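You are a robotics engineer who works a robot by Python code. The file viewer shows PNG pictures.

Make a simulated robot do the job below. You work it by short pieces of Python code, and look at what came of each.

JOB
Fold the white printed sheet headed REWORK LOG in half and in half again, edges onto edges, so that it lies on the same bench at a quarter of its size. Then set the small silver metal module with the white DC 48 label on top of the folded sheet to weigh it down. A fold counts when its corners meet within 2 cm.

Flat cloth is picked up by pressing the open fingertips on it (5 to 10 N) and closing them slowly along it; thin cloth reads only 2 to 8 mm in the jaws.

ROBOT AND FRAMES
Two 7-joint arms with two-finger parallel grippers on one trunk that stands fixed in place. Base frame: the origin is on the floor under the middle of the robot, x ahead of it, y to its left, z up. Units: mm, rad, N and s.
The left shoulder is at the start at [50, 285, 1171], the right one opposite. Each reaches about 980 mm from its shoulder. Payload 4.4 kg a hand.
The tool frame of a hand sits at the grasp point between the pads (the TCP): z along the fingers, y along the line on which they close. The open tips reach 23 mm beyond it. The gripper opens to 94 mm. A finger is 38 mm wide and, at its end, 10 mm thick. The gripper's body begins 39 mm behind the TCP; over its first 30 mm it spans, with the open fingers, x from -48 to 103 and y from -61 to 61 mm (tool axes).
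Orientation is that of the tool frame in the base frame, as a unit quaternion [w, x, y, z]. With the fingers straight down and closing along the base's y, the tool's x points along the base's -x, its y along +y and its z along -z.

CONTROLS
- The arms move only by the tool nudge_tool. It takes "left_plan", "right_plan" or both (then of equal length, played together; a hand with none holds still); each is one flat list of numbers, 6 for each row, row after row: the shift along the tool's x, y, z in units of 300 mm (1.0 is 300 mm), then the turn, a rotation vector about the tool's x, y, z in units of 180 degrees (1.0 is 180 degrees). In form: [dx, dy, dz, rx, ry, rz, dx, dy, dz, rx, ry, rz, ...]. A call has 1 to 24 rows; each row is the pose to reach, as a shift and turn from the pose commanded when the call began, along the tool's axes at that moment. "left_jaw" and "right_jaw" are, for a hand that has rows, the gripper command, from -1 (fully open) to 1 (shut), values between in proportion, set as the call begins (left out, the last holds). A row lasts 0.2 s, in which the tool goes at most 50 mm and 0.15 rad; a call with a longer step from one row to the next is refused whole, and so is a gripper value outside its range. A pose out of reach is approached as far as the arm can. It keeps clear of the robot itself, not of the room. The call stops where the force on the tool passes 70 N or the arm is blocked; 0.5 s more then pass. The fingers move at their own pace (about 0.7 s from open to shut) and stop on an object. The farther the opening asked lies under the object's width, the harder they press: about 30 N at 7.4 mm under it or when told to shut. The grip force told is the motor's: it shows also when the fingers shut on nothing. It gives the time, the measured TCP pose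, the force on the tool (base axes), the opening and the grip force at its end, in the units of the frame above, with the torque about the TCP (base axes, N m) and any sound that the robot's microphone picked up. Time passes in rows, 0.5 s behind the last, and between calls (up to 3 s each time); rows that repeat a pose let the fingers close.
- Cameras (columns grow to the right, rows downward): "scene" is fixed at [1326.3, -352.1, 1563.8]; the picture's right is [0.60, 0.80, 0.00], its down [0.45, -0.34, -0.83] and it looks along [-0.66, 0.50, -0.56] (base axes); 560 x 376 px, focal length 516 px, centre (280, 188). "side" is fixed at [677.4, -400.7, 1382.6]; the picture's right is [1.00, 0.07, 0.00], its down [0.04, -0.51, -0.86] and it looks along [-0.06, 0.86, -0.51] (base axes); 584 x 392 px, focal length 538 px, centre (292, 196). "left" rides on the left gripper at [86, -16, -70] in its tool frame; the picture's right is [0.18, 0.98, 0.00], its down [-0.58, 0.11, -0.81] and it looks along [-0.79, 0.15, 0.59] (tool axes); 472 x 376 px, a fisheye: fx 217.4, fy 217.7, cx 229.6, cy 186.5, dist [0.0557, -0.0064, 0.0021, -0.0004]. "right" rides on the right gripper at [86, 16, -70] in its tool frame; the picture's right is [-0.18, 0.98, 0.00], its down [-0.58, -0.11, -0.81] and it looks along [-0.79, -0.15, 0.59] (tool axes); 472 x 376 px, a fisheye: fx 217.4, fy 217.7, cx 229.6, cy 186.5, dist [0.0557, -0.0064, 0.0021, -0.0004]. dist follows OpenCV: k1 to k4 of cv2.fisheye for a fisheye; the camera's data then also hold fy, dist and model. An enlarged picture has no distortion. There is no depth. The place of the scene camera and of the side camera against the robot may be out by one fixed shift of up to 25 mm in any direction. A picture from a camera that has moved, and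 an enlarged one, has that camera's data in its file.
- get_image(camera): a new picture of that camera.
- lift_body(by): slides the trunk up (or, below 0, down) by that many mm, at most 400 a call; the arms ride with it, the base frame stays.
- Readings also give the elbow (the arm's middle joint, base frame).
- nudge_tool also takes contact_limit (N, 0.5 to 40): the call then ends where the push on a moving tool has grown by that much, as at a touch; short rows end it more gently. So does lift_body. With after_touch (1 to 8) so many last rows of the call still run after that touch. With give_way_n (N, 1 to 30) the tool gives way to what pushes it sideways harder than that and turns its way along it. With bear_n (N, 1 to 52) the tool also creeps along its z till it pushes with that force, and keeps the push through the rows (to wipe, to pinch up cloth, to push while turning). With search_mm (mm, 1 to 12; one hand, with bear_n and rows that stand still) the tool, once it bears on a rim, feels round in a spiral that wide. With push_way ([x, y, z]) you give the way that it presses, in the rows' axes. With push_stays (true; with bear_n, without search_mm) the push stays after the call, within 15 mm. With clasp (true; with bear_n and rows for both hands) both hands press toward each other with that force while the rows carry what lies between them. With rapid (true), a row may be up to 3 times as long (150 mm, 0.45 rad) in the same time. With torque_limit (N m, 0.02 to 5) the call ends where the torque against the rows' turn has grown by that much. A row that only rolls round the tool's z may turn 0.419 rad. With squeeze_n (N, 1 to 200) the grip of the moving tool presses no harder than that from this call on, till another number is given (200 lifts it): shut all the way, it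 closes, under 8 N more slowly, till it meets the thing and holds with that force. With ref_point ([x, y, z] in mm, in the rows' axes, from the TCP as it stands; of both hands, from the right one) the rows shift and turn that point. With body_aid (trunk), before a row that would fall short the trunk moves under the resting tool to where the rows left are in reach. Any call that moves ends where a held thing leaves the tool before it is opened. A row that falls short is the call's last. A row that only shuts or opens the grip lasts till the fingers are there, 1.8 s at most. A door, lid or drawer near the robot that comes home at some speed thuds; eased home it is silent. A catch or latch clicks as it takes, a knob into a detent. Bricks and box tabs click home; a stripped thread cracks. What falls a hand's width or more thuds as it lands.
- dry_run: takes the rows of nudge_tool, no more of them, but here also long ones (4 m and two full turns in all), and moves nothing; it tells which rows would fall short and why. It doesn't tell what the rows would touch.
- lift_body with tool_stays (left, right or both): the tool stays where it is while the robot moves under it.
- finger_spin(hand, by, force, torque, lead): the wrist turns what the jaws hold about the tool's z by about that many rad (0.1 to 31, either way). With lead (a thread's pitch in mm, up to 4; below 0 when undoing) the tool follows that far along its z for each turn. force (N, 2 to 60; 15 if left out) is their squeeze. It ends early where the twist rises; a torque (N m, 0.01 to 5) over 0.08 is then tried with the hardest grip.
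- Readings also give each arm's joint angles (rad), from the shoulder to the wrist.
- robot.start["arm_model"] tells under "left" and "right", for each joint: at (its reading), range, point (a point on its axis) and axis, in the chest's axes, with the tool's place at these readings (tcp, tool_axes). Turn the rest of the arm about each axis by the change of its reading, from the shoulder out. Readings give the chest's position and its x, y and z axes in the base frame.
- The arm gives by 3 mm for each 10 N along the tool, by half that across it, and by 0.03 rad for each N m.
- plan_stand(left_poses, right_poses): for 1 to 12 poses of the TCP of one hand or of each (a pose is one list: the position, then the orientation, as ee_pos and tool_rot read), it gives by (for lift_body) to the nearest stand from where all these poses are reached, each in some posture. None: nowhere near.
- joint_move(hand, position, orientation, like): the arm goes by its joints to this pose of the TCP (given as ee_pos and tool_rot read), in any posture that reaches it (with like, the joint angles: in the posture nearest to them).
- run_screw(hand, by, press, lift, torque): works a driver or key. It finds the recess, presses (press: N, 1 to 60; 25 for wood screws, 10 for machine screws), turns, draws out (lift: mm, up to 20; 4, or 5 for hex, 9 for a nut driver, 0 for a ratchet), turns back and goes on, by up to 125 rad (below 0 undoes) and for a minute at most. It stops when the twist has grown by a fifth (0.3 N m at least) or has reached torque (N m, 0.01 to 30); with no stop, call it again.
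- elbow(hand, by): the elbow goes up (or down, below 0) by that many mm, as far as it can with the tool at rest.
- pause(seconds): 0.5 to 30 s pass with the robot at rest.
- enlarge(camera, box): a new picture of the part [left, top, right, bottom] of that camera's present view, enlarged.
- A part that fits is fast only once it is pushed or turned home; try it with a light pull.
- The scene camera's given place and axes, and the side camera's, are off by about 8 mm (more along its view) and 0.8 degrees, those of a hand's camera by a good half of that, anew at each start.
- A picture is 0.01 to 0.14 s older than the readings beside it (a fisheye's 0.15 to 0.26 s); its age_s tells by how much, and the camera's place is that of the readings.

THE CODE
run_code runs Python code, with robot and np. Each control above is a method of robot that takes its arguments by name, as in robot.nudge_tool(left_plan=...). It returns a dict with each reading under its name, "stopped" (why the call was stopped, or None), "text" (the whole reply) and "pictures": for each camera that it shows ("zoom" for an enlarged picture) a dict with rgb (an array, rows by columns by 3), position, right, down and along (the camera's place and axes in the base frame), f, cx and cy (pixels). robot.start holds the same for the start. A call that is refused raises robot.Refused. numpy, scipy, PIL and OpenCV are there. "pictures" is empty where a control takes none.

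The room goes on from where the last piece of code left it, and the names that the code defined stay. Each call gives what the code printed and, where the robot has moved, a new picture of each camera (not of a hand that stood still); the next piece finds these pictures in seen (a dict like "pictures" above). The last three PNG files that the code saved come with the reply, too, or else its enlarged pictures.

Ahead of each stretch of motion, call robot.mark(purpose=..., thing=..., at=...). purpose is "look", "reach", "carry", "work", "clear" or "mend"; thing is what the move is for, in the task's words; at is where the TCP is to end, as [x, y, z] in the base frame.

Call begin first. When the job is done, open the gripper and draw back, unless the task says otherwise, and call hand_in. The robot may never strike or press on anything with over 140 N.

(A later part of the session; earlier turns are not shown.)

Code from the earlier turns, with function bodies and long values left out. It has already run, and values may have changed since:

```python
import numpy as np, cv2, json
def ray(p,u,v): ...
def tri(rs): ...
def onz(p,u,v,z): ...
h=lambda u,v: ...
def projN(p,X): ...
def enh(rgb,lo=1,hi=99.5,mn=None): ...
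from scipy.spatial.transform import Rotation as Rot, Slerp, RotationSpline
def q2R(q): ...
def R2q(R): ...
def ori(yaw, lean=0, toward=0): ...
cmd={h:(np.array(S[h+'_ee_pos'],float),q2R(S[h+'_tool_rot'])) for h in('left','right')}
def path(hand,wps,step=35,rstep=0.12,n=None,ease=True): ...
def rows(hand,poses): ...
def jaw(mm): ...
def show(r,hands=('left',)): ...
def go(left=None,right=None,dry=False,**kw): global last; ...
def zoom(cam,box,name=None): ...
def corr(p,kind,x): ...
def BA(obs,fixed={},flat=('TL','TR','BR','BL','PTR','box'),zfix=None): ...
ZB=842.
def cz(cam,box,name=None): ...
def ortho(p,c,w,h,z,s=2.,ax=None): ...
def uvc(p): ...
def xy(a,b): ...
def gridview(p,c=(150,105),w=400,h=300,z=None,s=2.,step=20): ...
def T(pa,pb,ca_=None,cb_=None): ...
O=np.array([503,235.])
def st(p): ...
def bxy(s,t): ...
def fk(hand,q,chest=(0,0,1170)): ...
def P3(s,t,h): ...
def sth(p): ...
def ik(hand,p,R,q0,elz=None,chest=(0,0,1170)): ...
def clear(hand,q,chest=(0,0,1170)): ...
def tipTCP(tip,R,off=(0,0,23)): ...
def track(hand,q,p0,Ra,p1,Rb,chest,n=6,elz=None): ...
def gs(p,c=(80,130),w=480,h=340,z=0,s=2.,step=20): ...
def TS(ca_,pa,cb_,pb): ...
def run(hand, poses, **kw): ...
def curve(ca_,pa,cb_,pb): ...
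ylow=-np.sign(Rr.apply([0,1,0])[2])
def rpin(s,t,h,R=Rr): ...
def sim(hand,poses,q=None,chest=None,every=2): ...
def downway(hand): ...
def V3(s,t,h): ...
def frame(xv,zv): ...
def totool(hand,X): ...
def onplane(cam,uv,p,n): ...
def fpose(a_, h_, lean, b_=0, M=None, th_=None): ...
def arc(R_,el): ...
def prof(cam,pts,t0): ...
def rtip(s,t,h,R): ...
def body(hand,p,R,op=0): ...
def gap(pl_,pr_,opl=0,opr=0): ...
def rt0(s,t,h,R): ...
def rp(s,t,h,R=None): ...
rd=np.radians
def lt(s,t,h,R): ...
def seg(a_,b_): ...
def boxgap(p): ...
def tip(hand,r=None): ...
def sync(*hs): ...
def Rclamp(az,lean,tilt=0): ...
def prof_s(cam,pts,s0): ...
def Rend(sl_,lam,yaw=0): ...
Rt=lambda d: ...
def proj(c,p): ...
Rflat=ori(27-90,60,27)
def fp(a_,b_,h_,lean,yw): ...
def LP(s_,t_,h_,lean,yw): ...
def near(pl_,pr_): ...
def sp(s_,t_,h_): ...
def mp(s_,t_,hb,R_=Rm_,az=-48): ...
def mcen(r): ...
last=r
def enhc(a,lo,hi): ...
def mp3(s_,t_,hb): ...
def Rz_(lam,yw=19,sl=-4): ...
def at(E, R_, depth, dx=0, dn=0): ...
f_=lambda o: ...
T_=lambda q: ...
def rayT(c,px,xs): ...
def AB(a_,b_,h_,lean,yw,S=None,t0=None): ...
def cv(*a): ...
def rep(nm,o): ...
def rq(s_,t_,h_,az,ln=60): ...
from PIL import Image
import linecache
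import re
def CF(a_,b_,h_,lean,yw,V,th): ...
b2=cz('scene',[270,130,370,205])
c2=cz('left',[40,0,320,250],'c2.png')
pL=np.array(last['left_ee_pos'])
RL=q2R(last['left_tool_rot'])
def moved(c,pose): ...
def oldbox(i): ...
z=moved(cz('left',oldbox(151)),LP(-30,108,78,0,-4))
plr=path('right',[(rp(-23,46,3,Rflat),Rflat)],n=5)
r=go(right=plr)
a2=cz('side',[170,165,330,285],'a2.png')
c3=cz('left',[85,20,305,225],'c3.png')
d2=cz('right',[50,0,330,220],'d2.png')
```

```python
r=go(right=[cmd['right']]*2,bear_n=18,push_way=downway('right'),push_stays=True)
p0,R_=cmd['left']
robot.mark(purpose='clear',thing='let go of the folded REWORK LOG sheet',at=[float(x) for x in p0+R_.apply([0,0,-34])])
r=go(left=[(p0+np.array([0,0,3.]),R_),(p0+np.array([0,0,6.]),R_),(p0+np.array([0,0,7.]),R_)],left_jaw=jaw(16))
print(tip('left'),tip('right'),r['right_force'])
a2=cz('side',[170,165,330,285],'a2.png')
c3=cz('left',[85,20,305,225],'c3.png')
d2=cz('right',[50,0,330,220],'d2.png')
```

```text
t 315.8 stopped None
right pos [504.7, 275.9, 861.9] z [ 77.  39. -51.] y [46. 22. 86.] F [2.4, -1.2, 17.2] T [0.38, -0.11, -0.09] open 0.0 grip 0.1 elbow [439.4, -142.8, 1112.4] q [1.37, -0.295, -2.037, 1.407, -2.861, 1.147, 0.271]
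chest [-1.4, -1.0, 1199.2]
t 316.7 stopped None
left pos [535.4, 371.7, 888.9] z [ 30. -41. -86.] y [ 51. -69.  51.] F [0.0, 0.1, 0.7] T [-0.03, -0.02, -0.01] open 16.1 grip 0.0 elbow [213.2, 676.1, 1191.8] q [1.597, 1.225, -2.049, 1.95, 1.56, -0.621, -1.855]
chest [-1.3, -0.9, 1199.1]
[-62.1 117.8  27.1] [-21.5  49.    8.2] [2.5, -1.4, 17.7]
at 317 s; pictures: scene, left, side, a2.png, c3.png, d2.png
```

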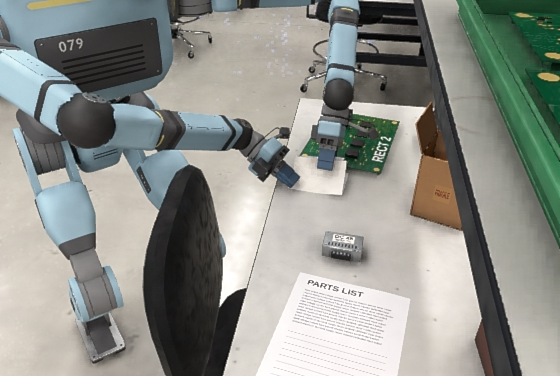

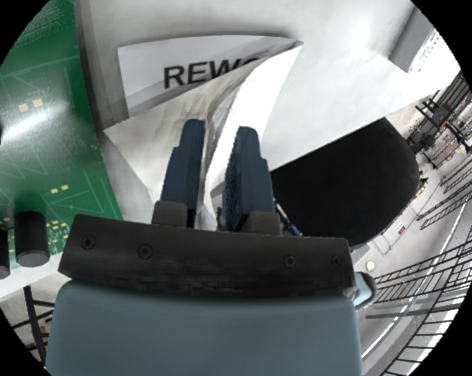

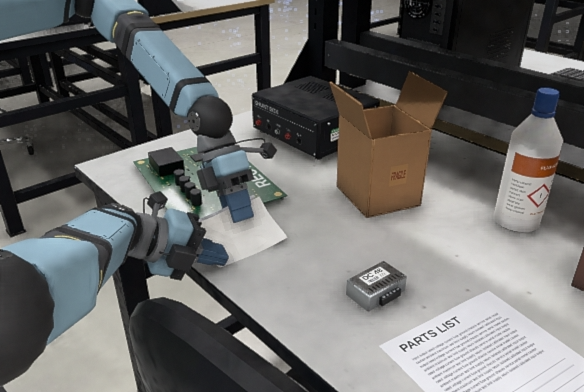

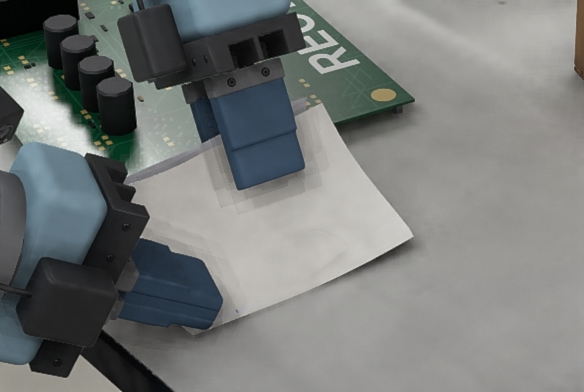

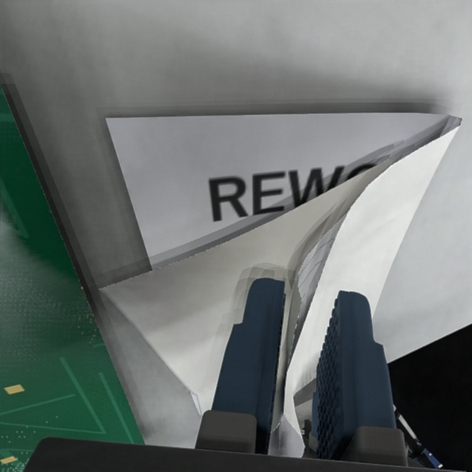

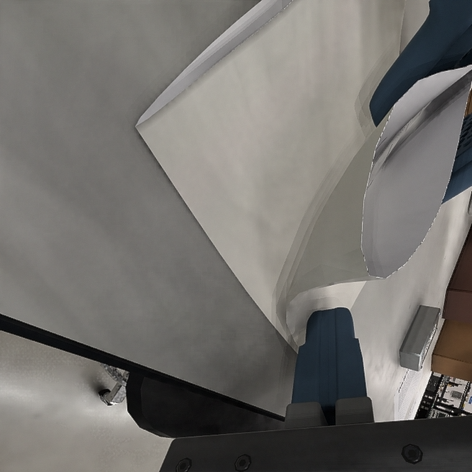

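```python
print('A',sth(onz(c3,106,117,ZB+.5)))
print('B',[sth(onz(c3,100,288,ZB+h_)) for h_ in (3,6,10,15)])
print('spine end',[sth(onz(d2,136,126,ZB+h_)) for h_ in (1,3,6)])
print('spine',[sth(onz(d2,*p,ZB+2)) for p in [(160,165),(200,226),(250,293),(297,352)]])
print('K',TS(c3,(461,119),a2,(413,237)))
print('V',sth(onz(a2,194,334,ZB+2)))
d3=cz('right',[95,0,235,80],'d3.png')
c4=cz('left',[85,95,215,215],'c4.png')
a3=cz('side',[180,190,260,250],'a3.png')
```

```text
A [-99.9 173.8   0.5]
B [array([-119.8,  134.9,    3. ]), array([-119.3,  137.1,    6. ]), array([-118.8,  140.2,   10. ]), array([-118. ,  143.9,   15. ])]
spine end [array([-114.8,   42.8,    1. ]), array([-115.1,   41.7,    3. ]), array([-115.6,   40. ,    6. ])]
spine [array([-109.9,   40.8,    2. ]), array([-99. ,  38.4,   2. ]), array([-78.4,  35.7,   2. ]), array([-42.8,  32.3,   2. ])]
K (array([  6.2, 161.4,   7.2]), 0.7)
V [-8.3 29.1  2. ]
at 317 s; pictures: d3.png, c4.png, a3.png
```

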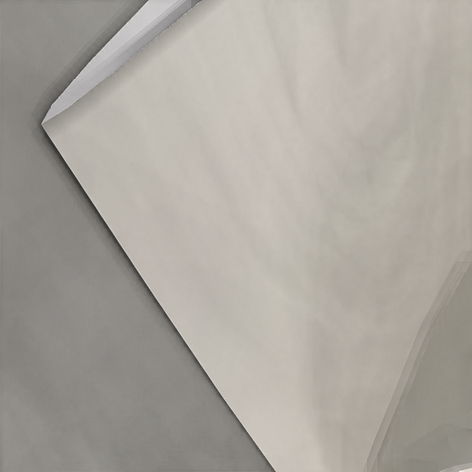

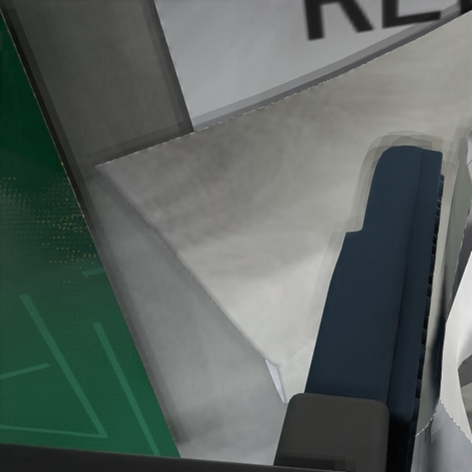

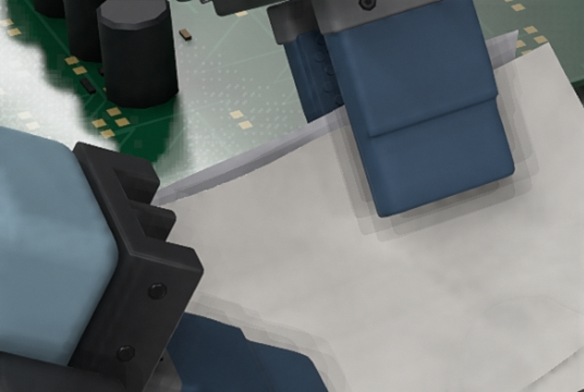

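```python
for h_ in (8,13,18): print(h_,[sth(onz(c3,*p,ZB+h_)).round(0).tolist() for p in [(100,288),(150,272),(220,243),(290,211),(360,172)]])
Rt=Rot.from_rotvec(V3(np.cos(rd(-7)),np.sin(rd(-7)),0)*rd(-14))*LP(0,0,0,-31,-7)[1]
print('z',st(O+Rt.apply([0,0,1])[:2]),Rt.apply([0,0,1])[2],'x',st(O+Rt.apply([1,0,0])[:2]),Rt.apply([1,0,0])[2])
OPN=50
def fp(s_,t_,h_,R_=Rt,op=OPN): return (tipTCP(P3(s_,t_,h_),R_,(18,-(op/2+10),23)),R_)
tg=fp(-97,141,1)
for nm,o in dict(lowfront=(-19,-35,23),padback=(19,-25,23),upfront=(-19,25,23),upback=(19,25,23),cam=(86,-16,-70),bodylow=(27,-61,-39)).items(): print(nm,sth(tg[0]+Rt.apply(o)).round())
prr=(np.array(last['right_ee_pos']),q2R(last['right_tool_rot']))
print(gap(tg,prr,OPN,0),boxgap(tg),boxgap(fp(-84,160,1)),sth(tg[0]),sth(cmd['left'][0]))
go(left=[fp(-98,138,16),tg,fp(-84,160,1)],dry=True)
for s_c in (-50,-60,-70): print(s_c,gap(fp(-84,160,1),(rp(s_c,50,0,Rflat),Rflat),OPN,0))
```

```text
8 [[-119.0, 139.0, 8.0], [-105.0, 139.0, 8.0], [-83.0, 142.0, 8.0], [-59.0, 146.0, 8.0], [-33.0, 153.0, 8.0]]
13 [[-118.0, 142.0, 13.0], [-105.0, 143.0, 13.0], [-84.0, 146.0, 13.0], [-61.0, 150.0, 13.0], [-37.0, 156.0, 13.0]]
18 [[-118.0, 146.0, 18.0], [-105.0, 147.0, 18.0], [-85.0, 149.0, 18.0], [-64.0, 153.0, 18.0], [-41.0, 159.0, 18.0]]
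z [ 0.5 -0.3] -0.8317057685747915 x [0.1 1. ] -0.24192189559966784
lowfront [-101.  105.   10.]
padback [-88. 142.   6.]
upfront [-49. 107.  40.]
upback [-45. 143.  31.]
cam [-118.  232.   71.]
bodylow [-149.  166.   37.]
53 108 85 [-80.  130.5  42. ] [-74.9 117.2  46.7]
every row is in reach
-50 60
-60 59
-70 59
at 317 s; pictures: scene, side
```

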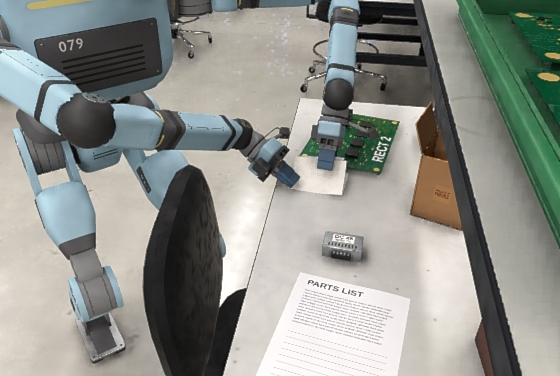

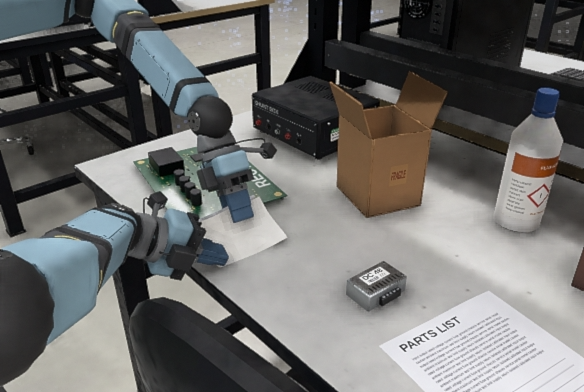

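```python
w1=fp(-99,127,19)
pll=path('left',[w1],n=4)
keep=cmd['left'];cmd['left']=pll[-1];pll+=path('left',[fp(-97,133,4)],n=4);cmd['left']=keep
robot.mark(purpose='mend',thing='draw the arched inner layer of the REWORK LOG sheet taut',at=[float(x) for x in fp(-84,152,1)[0]])
r=go(left=pll,left_jaw=jaw(OPN))
def fc(r): return sth(np.array(r['left_ee_pos'])+q2R(r['left_tool_rot']).apply((18,-(r['left_opening']/2+10),23)))
print(fc(r),tip('right'),r['right_force'])
a2=cz('side',[170,165,330,285],'a2.png')
c3=cz('left',[60,20,330,250],'c3.png')
d2=cz('right',[50,0,330,220],'d2.png')
```

```text
t 318.6 stopped None
left pos [535.1, 377.9, 887.1] z [ 15. -53. -83.] y [ 63. -60.  50.] F [-0.4, 0.0, 0.7] T [0.06, 0.07, -0.01] open 49.7 grip 0.1 elbow [211.2, 672.5, 1186.3] q [1.534, 1.222, -1.976, 1.85, 1.944, -0.73, -2.059]
chest [-1.3, -0.8, 1199.2]
[-95.4 134.1   4.2] [-21.5  49.    8.1] [2.3, -0.8, 17.6]
at 319 s; pictures: scene, left, side, a2.png, c3.png, d2.png
```

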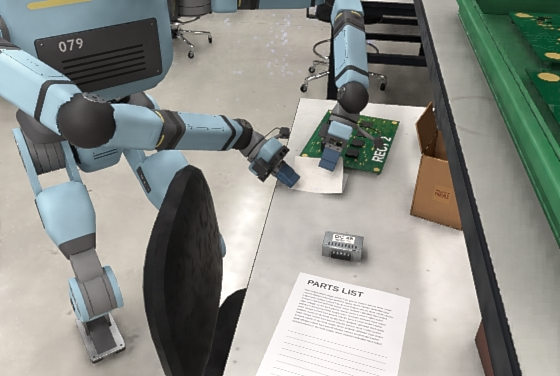

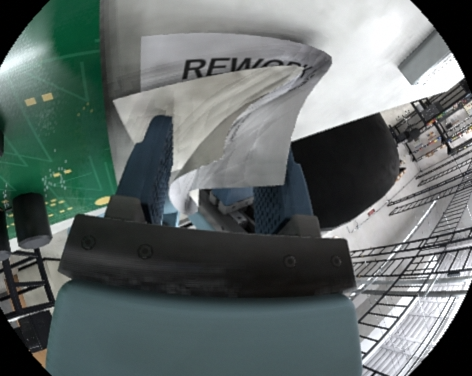

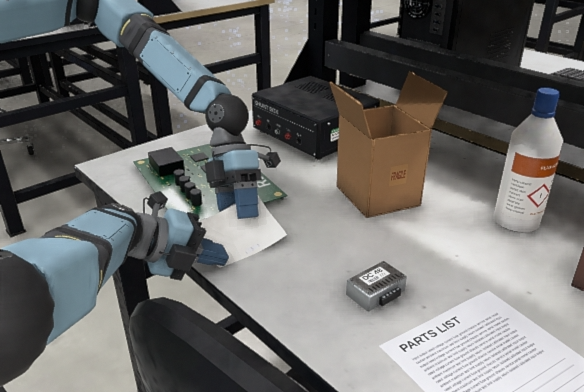

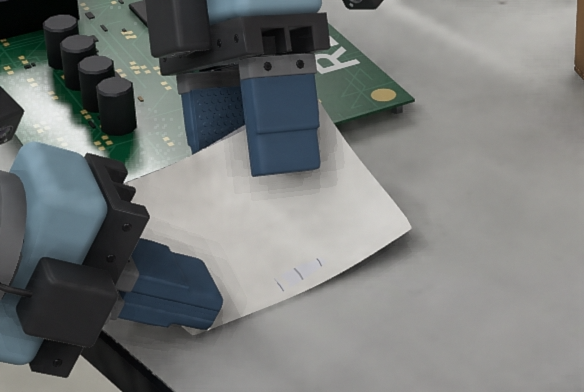

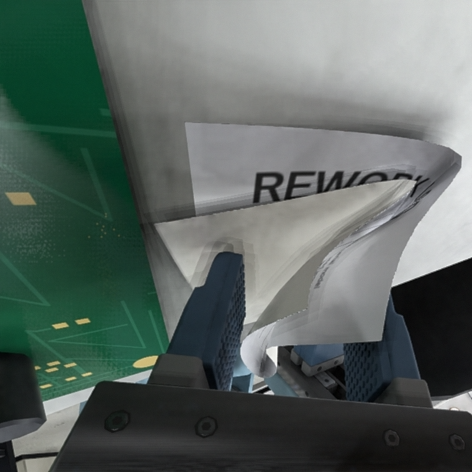

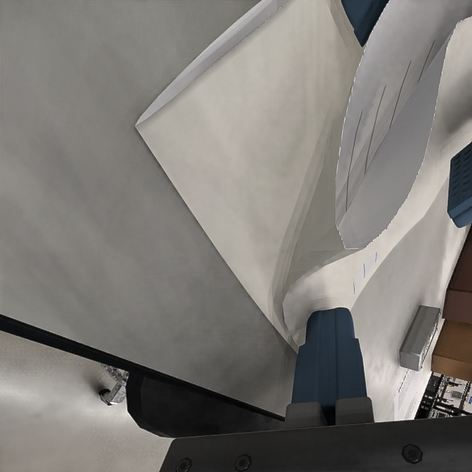

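```python
print('A',sth(onz(c3,186,123,ZB+.5)))
print('B',[sth(onz(c3,155,222,ZB+h_)) for h_ in (3,6,10,15)])
print('B back edge',[sth(onz(c3,*p,ZB+5)) for p in [(196,215),(250,206),(330,191)]])
print('K',TS(c3,(460,158),a2,(411,228)))
print('fingertip px',proj(c3,P3(*fc(last))),sth(onz(c3,222,252,ZB+4)),sth(onz(c3,240,253,ZB+9)))
```

```text
A [-99.3 174.6   0.5]
B [array([-115.8,  148.9,    3. ]), array([-115.6,  151.9,    6. ]), array([-115.4,  155.9,   10. ]), array([-115.2,  160.9,   15. ])]
B back edge [array([-103.3,  150.6,    5. ]), array([-84.8, 150. ,   5. ]), array([-51.8, 149.7,   5. ])]
K (array([  4.6, 160.8,  12.3]), 0.2)
fingertip px [224.6 242.4] [-97.  128.6   4. ] [-91.1 131.8   9. ]
at 319 s; pictures: none, as the robot has not moved
```

```python
p0,R_=cmd['left']
pll=[(p0,R_)]*3+path('left',[(p0+V3(13,15,0),R_)],n=7)
robot.mark(purpose='mend',thing='draw the arched inner layer of the REWORK LOG sheet taut',at=[float(x) for x in pll[-1][0]])
r=go(left=pll,bear_n=3.5,push_way=downway('left'),push_stays=True)
print(fc(r),tip('right'),r['right_force'])
a2=cz('side',[170,165,330,285],'a2.png')
c3=cz('left',[60,20,330,250],'c3.png')
d2=cz('right',[50,0,330,220],'d2.png')
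```

```text
t 320.9 stopped None
left pos [553.8, 379.7, 882.6] z [ 15. -53. -83.] y [ 63. -60.  50.] F [-1.6, -0.2, 1.8] T [0.05, 0.07, 0.06] open 49.9 grip 0.0 elbow [225.7, 667.1, 1180.2] q [1.513, 1.182, -1.953, 1.787, 1.974, -0.738, -2.089]
chest [-1.4, -0.9, 1199.2]
[-83.5 148.6  -0.3] [-21.7  48.7   8.2] [2.6, -1.1, 16.9]
at 321 s; pictures: scene, left, side, a2.png, c3.png, d2.png
```

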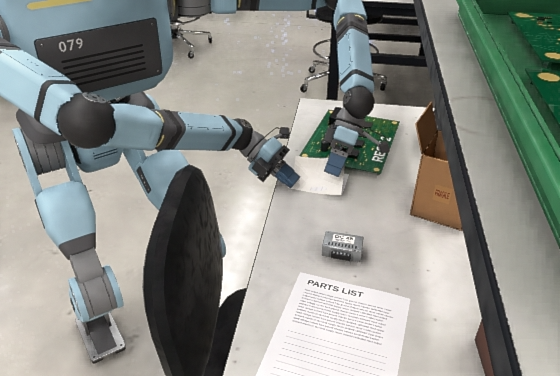

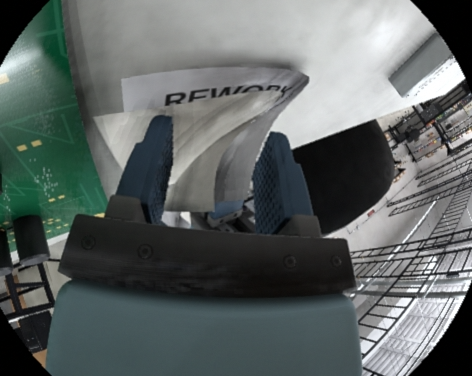

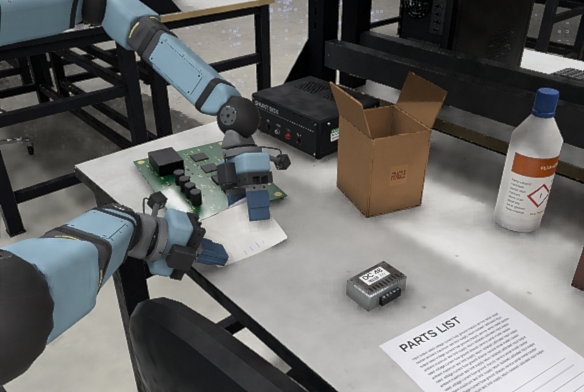

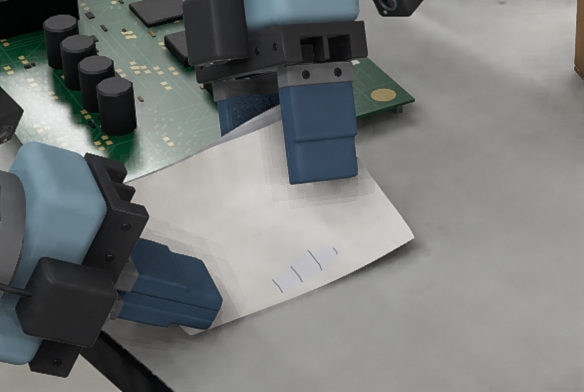

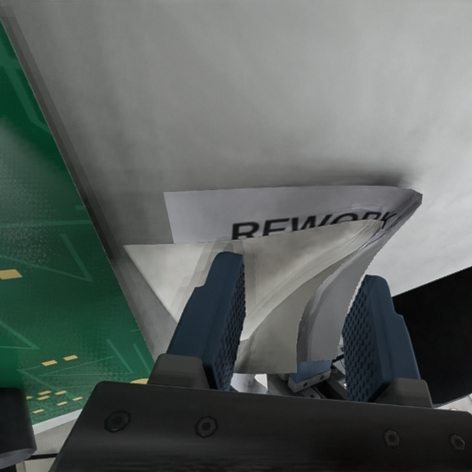

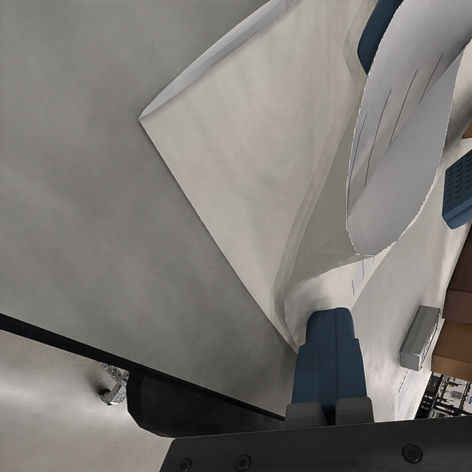

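```python
print('A',sth(onz(c3,164,192,ZB+.5)))
print('B',[sth(onz(c3,124,245,ZB+h_)) for h_ in (3,6,10)])
print('B back edge',[sth(onz(c3,*p,ZB+3)) for p in [(174,243),(250,237),(330,227)]])
print('K',TS(c3,(421,197),a2,(414,237)))
print('spine end',sth(onz(d2,139,120,ZB+3)))
print('fingertip',sth(onz(c3,222,252,ZB+1)))
print(last['text'])
c4=cz('left',[80,60,200,180],'c4.png')
c5=cz('left',[190,60,330,230],'c5.png')
```

```text
A [-97.7 177.3   0.5]
B [array([-113.7,  164.2,    3. ]), array([-113. ,  167.4,    6. ]), array([-112.2,  171.8,   10. ])]
B back edge [array([-100.4,  160.7,    3. ]), array([-74.4, 155.3,   3. ]), array([-37.4, 150. ,   3. ])]
K (array([  6.2, 160.8,   7.1]), 0.3)
spine end [-115.4   42.7    3. ]
fingertip [-85.3 148.2   1. ]
time_s: 320.9
left_ee_pos: [553.8, 379.7, 882.6]
left_tool_rot: [0.288, 0.893, 0.344, -0.025]
left_force: [-1.6, -0.2, 1.8]
left_still pressing with: 3.5
left_torque: [0.05, 0.07, 0.06]
left_opening: 49.9
left_finger_force: 0.0
left_joint angles: [1.513, 1.182, -1.953, 1.787, 1.974, -0.738, -2.089]
left_elbow: [225.7, 667.1, 1180.2]
right_ee_pos: [504.4, 275.9, 861.8]
right_tool_rot: [0.259, 0.458, 0.737, 0.424]
right_force: [2.6, -1.1, 16.9]
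right_still pressing with: 18
right_torque: [0.37, -0.17, -0.08]
right_opening: 0.0
right_finger_force: 0.0
right_joint angles: [1.368, -0.295, -2.037, 1.407, -2.862, 1.147, 0.274]
right_elbow: [439.4, -142.8, 1112.4]
left joints allow a turn about the tool's z of: [0.873, -5.236]
trunk travel left (down, up): [-279.0, 285.0]
chest position: [-1.4, -0.9, 1199.2]
chest axes: [[1.0, 0.0, 0.0015], [0.0, 1.0, 0.0011], [-0.0015, -0.0011, 1.0]]
at 321 s; pictures: c4.png, c5.png
```

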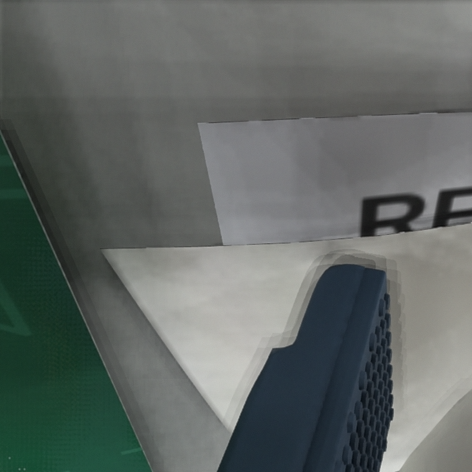

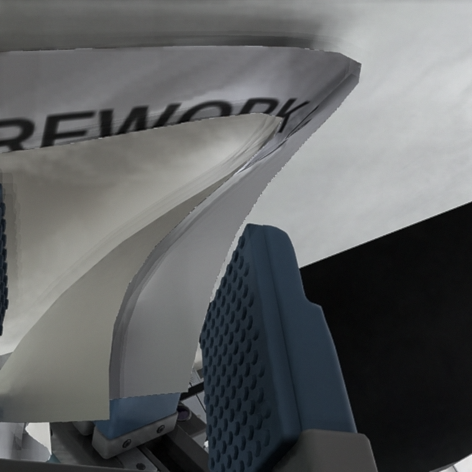

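```python
print('cams',sth(np.array(c4['position'])),sth(np.array(d2['position'])))
for p in [(103,250),(150,320),(190,378),(228,432)]: print(p,[sth(onz(c4,*p,ZB+h_)).round(1).tolist() for h_ in (1,8,16,24)])
for p in [(198,123),(222,245)]: print('A edge',p,sth(onz(c4,*p,ZB+.5)).round(1))
for p in [(103,250),(222,245),(330,239),(470,223)]: print('B back',p,[sth(onz(c4,*p,ZB+h_)).round(1).tolist() for h_ in (0.5,2,5)])
for p in [(139,120),(180,93),(240,47),(298,0)]: print('R',p,[sth(onz(d2,*p,ZB+h_)).round(1).tolist() for h_ in (1,8,16,24)])
for p in [(165,88),(215,43),(268,0)]: print('R A-edge',p,[sth(onz(d2,*p,ZB+h_)).round(1).tolist() for h_ in (0.5,5)])
d3=cz('right',[100,0,330,120],'d3.png')
b2=cz('scene',[280,130,370,205],'b2.png')
```

```text
cams [-99.5 237.8  71.1] [-124.9    8.5   62.5]
(103, 250) [[-114.4, 161.9, 1.0], [-112.9, 169.5, 8.0], [-111.2, 178.2, 16.0], [-109.5, 186.8, 24.0]]
(150, 320) [[-114.5, 146.2, 1.0], [-113.0, 155.3, 8.0], [-111.3, 165.8, 16.0], [-109.6, 176.3, 24.0]]
(190, 378) [[-114.5, 128.1, 1.0], [-113.0, 139.0, 8.0], [-111.3, 151.6, 16.0], [-109.6, 164.1, 24.0]]
(228, 432) [[-114.4, 104.3, 1.0], [-112.9, 117.6, 8.0], [-111.2, 132.9, 16.0], [-109.5, 148.1, 24.0]]
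A edge (198, 123) [-97.9 177.4   0.5]
A edge (222, 245) [-100.7  157.7    0.5]
B back (103, 250) [[-114.5, 161.4, 0.5], [-114.2, 163.0, 2.0], [-113.5, 166.3, 5.0]]
B back (222, 245) [[-100.7, 157.7, 0.5], [-100.6, 159.4, 2.0], [-100.6, 162.8, 5.0]]
B back (330, 239) [[-85.5, 154.1, 0.5], [-85.8, 155.8, 2.0], [-86.4, 159.4, 5.0]]
B back (470, 223) [[-61.3, 150.2, 0.5], [-62.1, 152.1, 2.0], [-63.8, 155.8, 5.0]]
R (139, 120) [[-115.1, 43.8, 1.0], [-116.2, 39.8, 8.0], [-117.5, 35.2, 16.0], [-118.8, 30.6, 24.0]]
R (180, 93) [[-113.2, 54.9, 1.0], [-114.6, 49.6, 8.0], [-116.1, 43.5, 16.0], [-117.6, 37.5, 24.0]]
R (240, 47) [[-110.3, 75.6, 1.0], [-112.0, 68.0, 8.0], [-113.9, 59.2, 16.0], [-115.8, 50.5, 24.0]]
R (298, 0) [[-107.0, 101.9, 1.0], [-109.0, 91.3, 8.0], [-111.4, 79.1, 16.0], [-113.7, 67.0, 24.0]]
R A-edge (165, 88) [[-114.9, 52.9, 0.5], [-115.6, 49.7, 5.0]]
R A-edge (215, 43) [[-113.4, 69.7, 0.5], [-114.2, 65.3, 5.0]]
R A-edge (268, 0) [[-110.9, 90.9, 0.5], [-112.0, 84.9, 5.0]]
at 321 s; pictures: d3.png, b2.png
```

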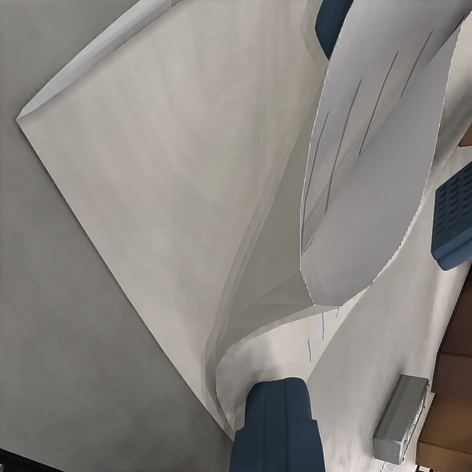

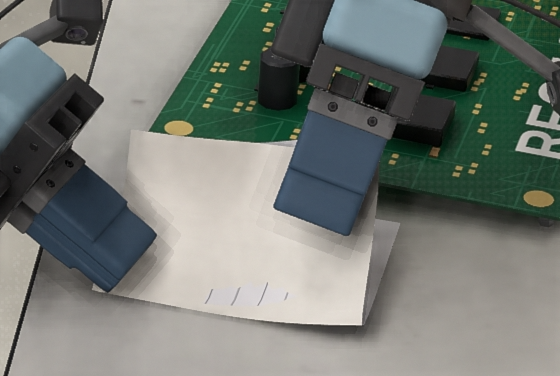

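```python
sync('left')
p0,R_=cmd['left']
pll=[(p0,R_)]*3+path('left',[(p0+V3(13,4,0),R_)],n=7)
robot.mark(purpose='mend',thing='draw the inner layer of the REWORK LOG sheet into the fold',at=[float(x) for x in pll[-1][0]])
r=go(left=pll,bear_n=8,push_way=downway('left'),push_stays=True)
print(fc(r),tip('right'),r['right_force'])
a2=cz('side',[170,165,330,285],'a2.png')
c3=cz('left',[60,20,330,250],'c3.png')
d2=cz('right',[50,0,330,220],'d2.png')
```

```text
t 323.3 stopped None
left pos [565.3, 374.9, 882.1] z [ 15. -53. -84.] y [ 63. -60.  49.] F [-3.6, 0.8, 8.4] T [0.24, 0.2, 0.07] open 49.6 grip 0.1 elbow [237.7, 662.3, 1180.2] q [1.504, 1.152, -1.943, 1.758, 1.976, -0.744, -2.084]
chest [-2.6, -0.6, 1199.3]
[-72.  153.6  -0.6] [-22.1  49.8   7.5] [1.0, -2.1, 17.6]
at 323 s; pictures: scene, left, side, a2.png, c3.png, d2.png
```

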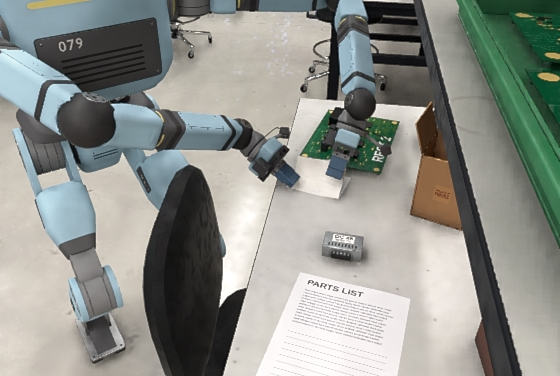

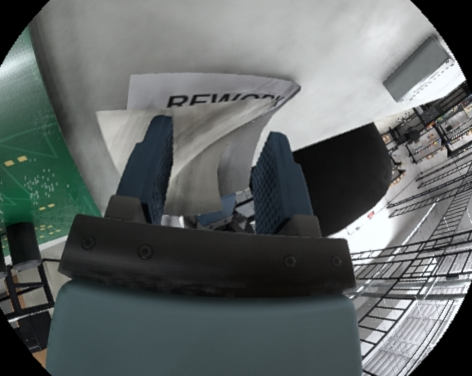

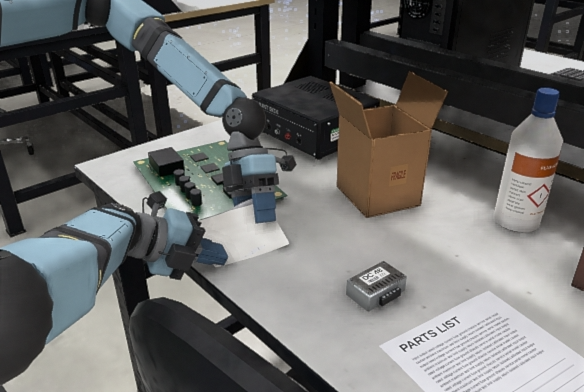

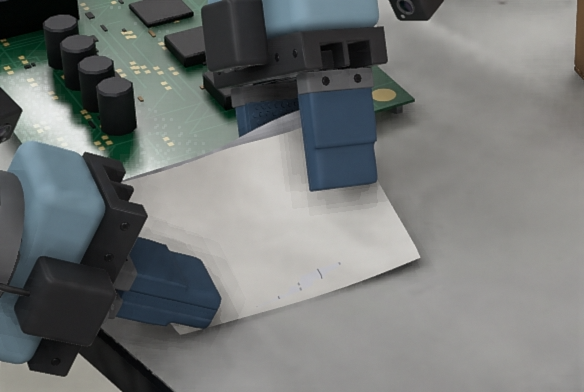

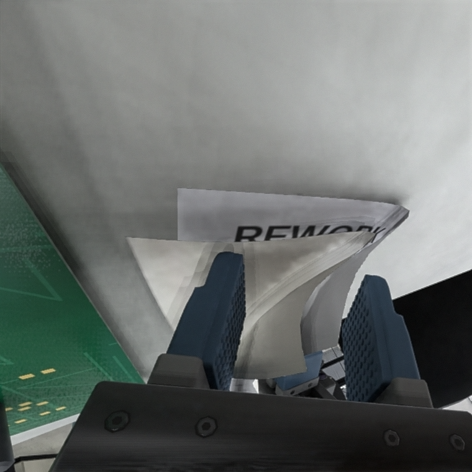

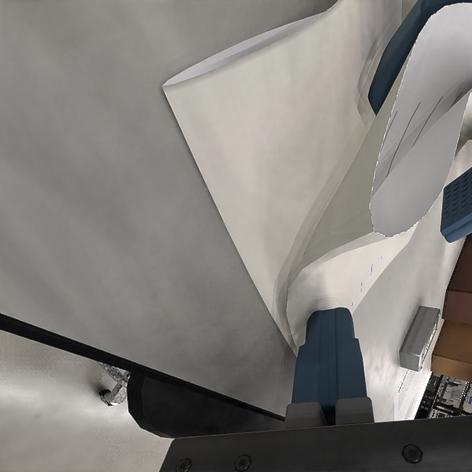

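```python
print('A',sth(onz(c3,178,188,ZB+.5)))
print('B',[sth(onz(c3,127,237,ZB+h_)) for h_ in (1,3,6)])
print('B back edge',[sth(onz(c3,*p,ZB+3)) for p in [(177,240),(250,241),(330,235)]])
print('K',TS(c3,(409,211),a2,(420,258)))
print('spine end',[sth(onz(d2,163,87,ZB+h_)) for h_ in (2,8)])
print('V',sth(onz(a2,180,334,ZB+2)))
c5=cz('left',[190,60,330,230],'c5.png')
d3=cz('right',[120,0,330,120],'d3.png')
b2=cz('scene',[280,130,370,205],'b2.png')
```

```text
A [-82.1 182.9   0.5]
B [array([-100.6,  169.7,    1. ]), array([-100.2,  171.7,    3. ]), array([-99.7, 174.9,   6. ])]
B back edge [array([-87.5, 166.5,   3. ]), array([-62.5, 158. ,   3. ]), array([-23.5, 149.7,   3. ])]
K (array([ 20.4, 154.2,   4.3]), 0.7)
spine end [array([-117.4,   52.4,    2. ]), array([-118.4,   48.1,    8. ])]
V [-12.9  23.8   2. ]
at 323 s; pictures: c5.png, d3.png, b2.png
```

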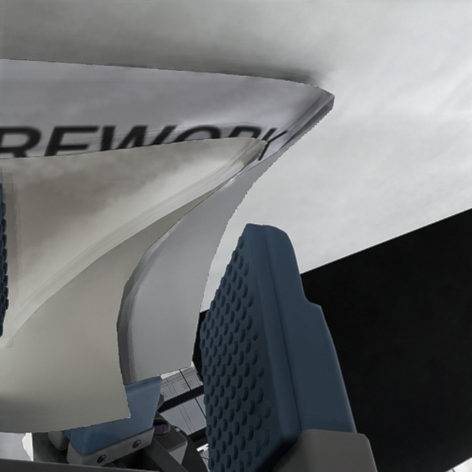

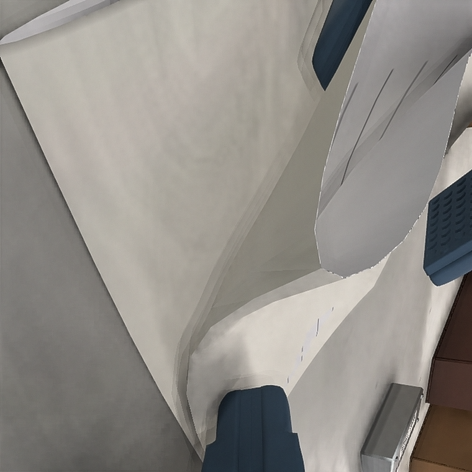

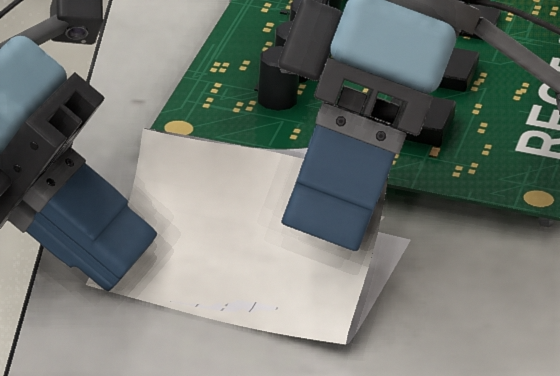

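```python
V3_=np.array([-13.,24.]);th3=-15.
def PF(a_,b_,V=None,th=None):
    V=V3_ if V is None else V;t0=rd(th3 if th is None else th)
    return np.array(V)+a_*np.array([np.cos(t0),np.sin(t0)])+b_*np.array([-np.sin(t0),np.cos(t0)])
def IP(q,V=None,th=None):
    V=V3_ if V is None else V;t0=rd(th3 if th is None else th);d=np.array(q[:2])-V
    return np.r_[d@np.array([np.cos(t0),np.sin(t0)]),d@np.array([-np.sin(t0),np.cos(t0)]),q[2:]].round(1)
def rf(a_,b_,h_): return (rp(*PF(a_,b_),h_,Rflat),Rflat)
sync('right')
plr=path('right',[rf(-17,18,24),rf(-32,16,50),rf(-46,15,58)],n=7)
pl_=(np.array(last['left_ee_pos']),q2R(last['left_tool_rot']))
print([gap(pl_,b,50,0) for b in plr+[rf(-60,14,35),rf(-66,14,2)]])
sim('right',plr+[rf(-60,14,35),rf(-66,14,2)],every=2)
robot.mark(purpose='mend',thing='flatten the spine of the folded REWORK LOG sheet',at=[float(x) for x in rf(-66,14,2)[0]])
r=go(right=plr)
print(fc(r),r['left_force'],IP(tip('right')))
a2=cz('side',[160,165,320,285],'a2.png')
c3=cz('left',[60,20,330,250],'c3.png')
d2=cz('right',[90,0,400,250],'d2.png')
```

```text
[61, 59, 60, 62, 58, 51, 47, 52, 50]
0 0.0 [1.38, -0.3, -2.03, 1.41, -2.86, 1.15, 0.27] [ 222. -318.  273.] [104, 24, 65, 196]
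2 0.0 [1.42, -0.29, -2.0, 1.44, -2.83, 1.16, 0.24] [ 225. -316.  288.] [111, 35, 77, 206]
4 0.0 [1.44, -0.31, -1.97, 1.45, -2.79, 1.19, 0.22] [ 219. -312.  299.] [113, 51, 98, 223]
6 0.0 [1.45, -0.34, -1.96, 1.44, -2.78, 1.2, 0.21] [ 209. -307.  302.] [112, 62, 114, 239]
8 0.0 [1.35, -0.4, -2.03, 1.33, -2.84, 1.17, 0.26] [ 180. -302.  265.] [91, 44, 107, 234]
t 325.8 stopped None
right pos [489.0, 302.0, 913.5] z [ 77.  39. -51.] y [45. 24. 86.] F [-0.4, 0.2, -0.8] T [0.01, 0.02, 0.03] open 0.0 grip 0.0 elbow [436.8, -128.3, 1139.4] q [1.433, -0.339, -1.965, 1.431, -2.773, 1.199, 0.206]
chest [-0.7, 0.0, 1199.3]
[-70.  153.8  -1. ] [-1.8, 1.1, 8.1] [-45.2  21.3  59.8]
at 326 s; pictures: scene, right, side, a2.png, c3.png, d2.png
```

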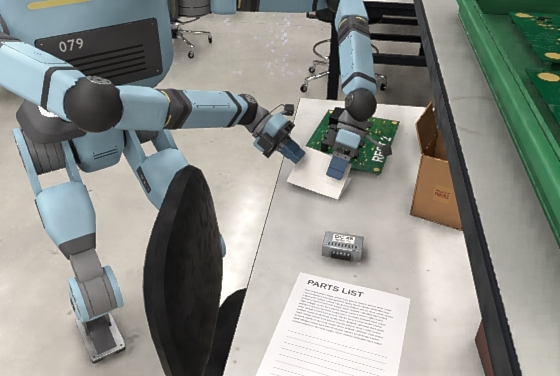

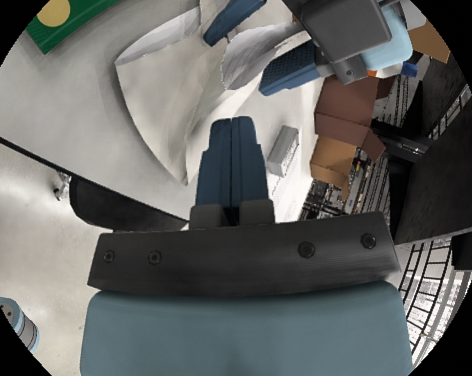

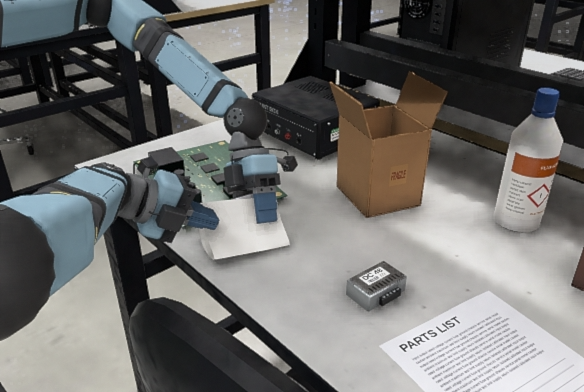

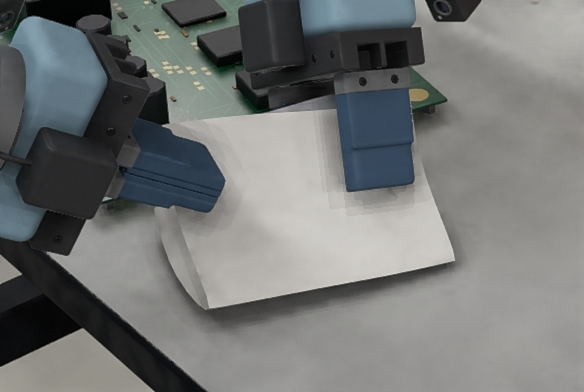

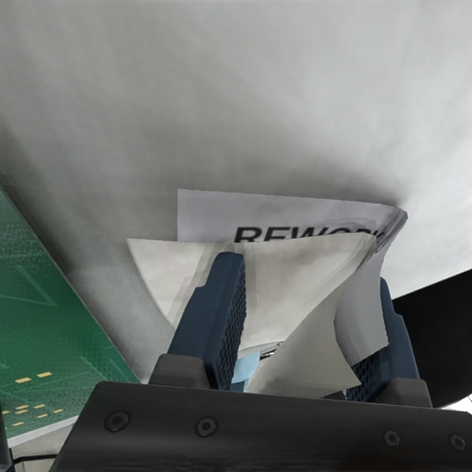

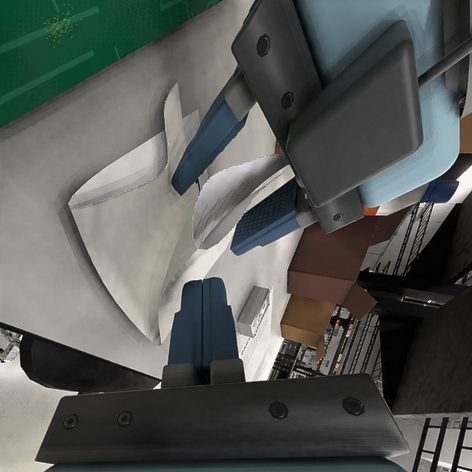

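```python
b2=cz('scene',[275,130,365,205],'b2.png')
d3=cz('right',[100,0,290,200],'d3.png')
a3=cz('side',[185,185,300,270],'a3.png')
print('V',TS(a2,(208,309),d2,(160,345)))
print('K',TS(a2,(454,261),c3,(407,213)))
print('B',TS(d2,(177,82),c3,(127,239)))
print('A',sth(onz(c3,178,189,ZB+.5)),sth(onz(d2,200,108,ZB+.5)))
print('stat spine end',[IP(sth(onz(d2,69,205,ZB+h_))) for h_ in (2,8,14)])
print('C',rayT(c3,(360,386),(20,30,40)))
```

```text
V (array([-19.3,  27.4,  12.9]), 1.0)
K (array([ 22.2, 153.4,   3.7]), 0.7)
B (array([-101. ,  167.7,   -2.4]), 1.4)
A [-80.6 184.3   0.5] [-84.2 180.    0.5]
stat spine end [array([-106.7,    9.5,    2. ]), array([-108.3,    6.5,    8. ]), array([-109.9,    3.5,   14. ])]
C [[20.0, 43.6, -4.7], [30.0, 38.2, -8.1], [40.0, 32.7, -11.5]]
at 326 s; pictures: b2.png, d3.png, a3.png
```

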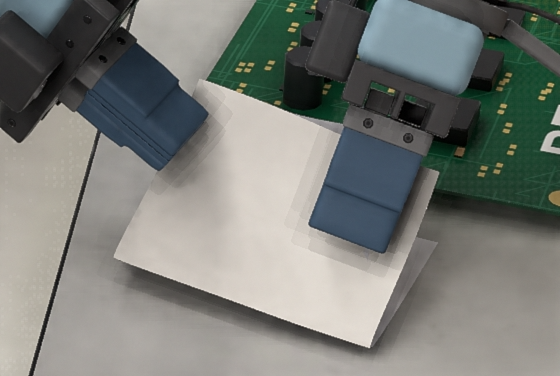

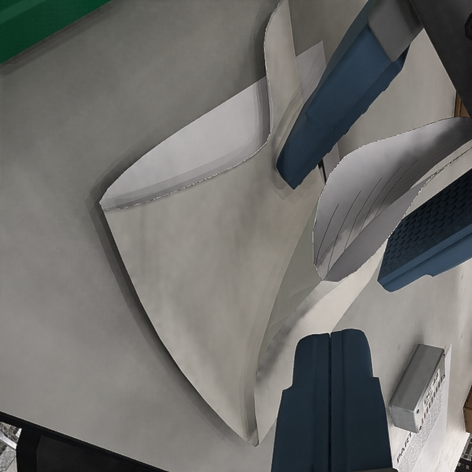

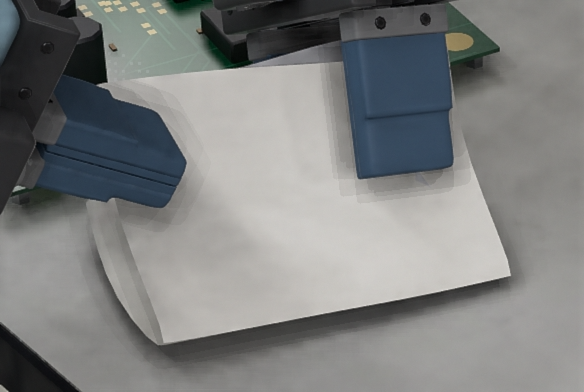

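```python
for nm,(A_,pa,B_,pb) in dict(V=(b2,(114,258),d3,(256,445)),near=(b2,(200,80),d3,(328,281)),D=(b2,(439,171),c3,(387,343)),K=(b2,(370,348),a3,(511,275)),A=(b2,(438,242),d3,(322,41))).items():
    q,e=TS(A_,pa,B_,pb);print(nm,q,e,IP(q))
o=cv(d3,[(275,400),(300,350),(330,312),(345,285)],b2,[(114,258),(150,185),(175,130),(200,80)]);print([IP(q) for q in o])
print('B edge');o=cv(d3,[(104,205),(150,200),(200,184),(250,158),(270,130),(267,70),(265,30),(281,0)],c3,[(127,239),(140,270),(152,295),(165,320),(178,335)]);print([IP(q) for q in o])
pr=np.array(last['right_ee_pos']);Rr=q2R(last['right_tool_rot'])
print([IP(sth(pr+Rr.apply((x,ylow*11,23)))) for x in (-19,19)])
```

```text
V [-19.2  27.1  12.7] 1.0 [-6.8  1.4 12.7]
near [-100.6   57.4   69.2] 0.7 [-93.3   9.6  69.2]
D [-42.6 178.2  63.5] 0.3 [-68.5 141.3  63.5]
K [ 21.8 153.8   3.5] 0.3 [  0.  134.4   3.5]
A [-83.  181.7  -2.8] 0.1 [-108.4  134.2   -2.8]
[array([-48.2,   4.8,  39.6]), array([-73.7,   7.2,  57.3]), array([-85.8,   9.8,  68.2]), array([-90.8,  11.2,  71.4])]
B edge
[array([-102.5,   17.7,  -12.5]), array([-101.5,   28.5,   -6.6]), array([-101.7,   42.8,    1. ]), array([-103.1,   59.5,    9.3]), array([-105.7,   68.8,   13.2]), array([-113.2,   79.1,   10.9]), array([-118.8,   99.9,   -2.7]), array([-121.8,  114.3,   -4. ])]
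[array([-26.5,  14.8,  50.4]), array([-64.4,  16.7,  50.2])]
at 326 s; pictures: none, as the robot has not moved
```

```python
sync('right')
plr=path('right',[rf(-55,15,56),rf(-61,14,43),rf(-64,13.5,29),rf(-65,13,16)],n=8)
robot.mark(purpose='mend',thing='flatten the spine of the folded REWORK LOG sheet',at=[float(x) for x in rf(-65,13,2)[0]])
r=go(right=plr)
def redge(r):
    pr=np.array(r['right_ee_pos']);Rr=q2R(r['right_tool_rot'])
    return [IP(sth(pr+Rr.apply((x,ylow*11,23)))) for x in (-19,19)]
print(fc(r),r['left_force'],redge(r))
a2=cz('side',[160,175,300,280],'a2.png')
c3=cz('left',[60,20,330,250],'c3.png')
d2=cz('right',[90,0,400,250],'d2.png')
b2=cz('scene',[275,130,365,205])
```

```text
t 327.9 stopped None
right pos [477.2, 316.6, 878.2] z [ 77.  39. -50.] y [45. 23. 86.] F [0.0, -1.5, -0.6] T [0.02, 0.02, 0.04] open 0.0 grip 0.1 elbow [421.0, -108.2, 1115.6] q [1.367, -0.393, -2.011, 1.354, -2.822, 1.194, 0.243]
chest [-0.4, 0.0, 1199.2]
[-70.4 153.9  -1. ] [-0.9, -0.6, 8.2] [array([-45. ,  11.8,  15.1]), array([-82.9,  14.1,  15.1])]
at 328 s; pictures: scene, right, side, a2.png, c3.png, d2.png
```

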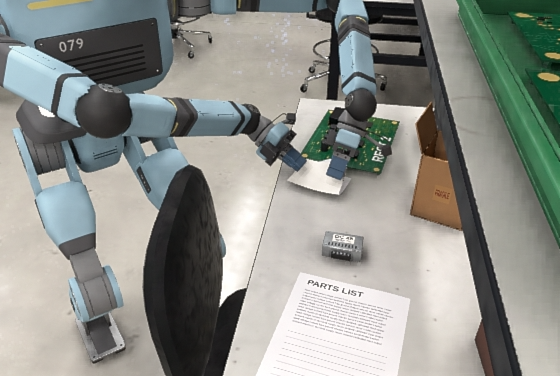

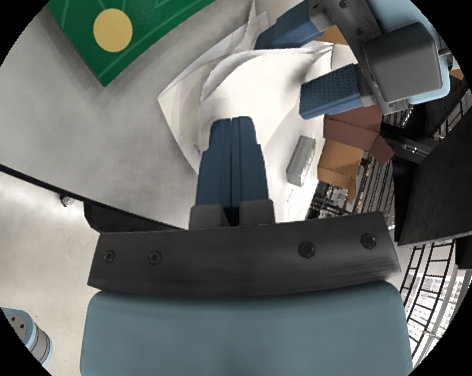

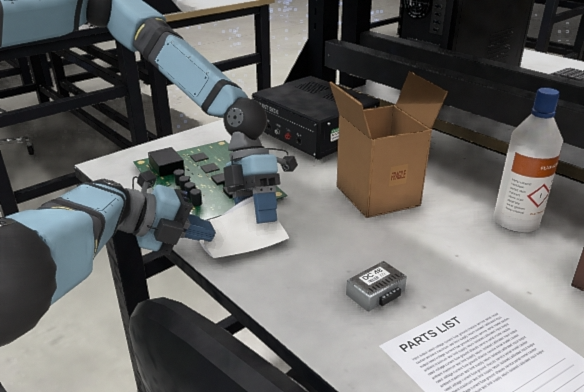

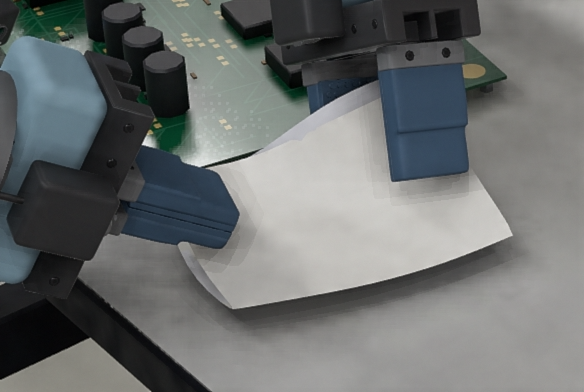

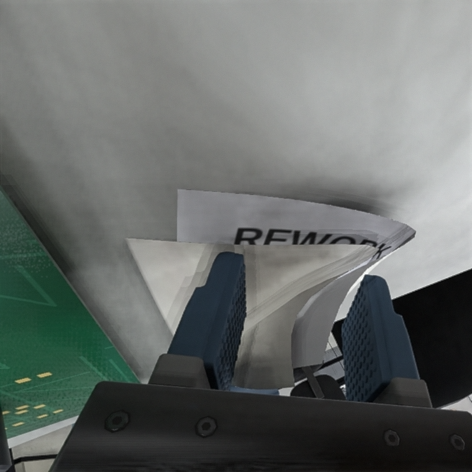

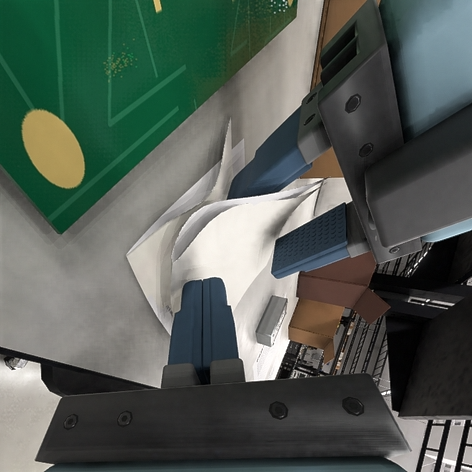

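```python
Image.fromarray(b2['rgb']).save('b2.png')
d3=cz('right',[130,0,350,180],'d3.png')
print('stat end',[IP(sth(onz(d2,126,254,ZB+h_))) for h_ in (2,6,12)])
print('near',[IP(sth(onz(d2,172,262,ZB+h_))) for h_ in (12,18,24)])
print('K',TS(a2,(512,235),c3,(416,232)))
```

```text
stat end [array([-110.7,    1.2,    2. ]), array([-113. ,   -1.4,    6. ]), array([-116.4,   -5.2,   12. ])]
near [array([-98.1,  15.3,  12. ]), array([-103.2,    9.6,   18. ]), array([-108.3,    4. ,   24. ])]
K (array([ 19.1, 154.4,  16.2]), 0.4)
at 328 s; pictures: b2.png, d3.png
```

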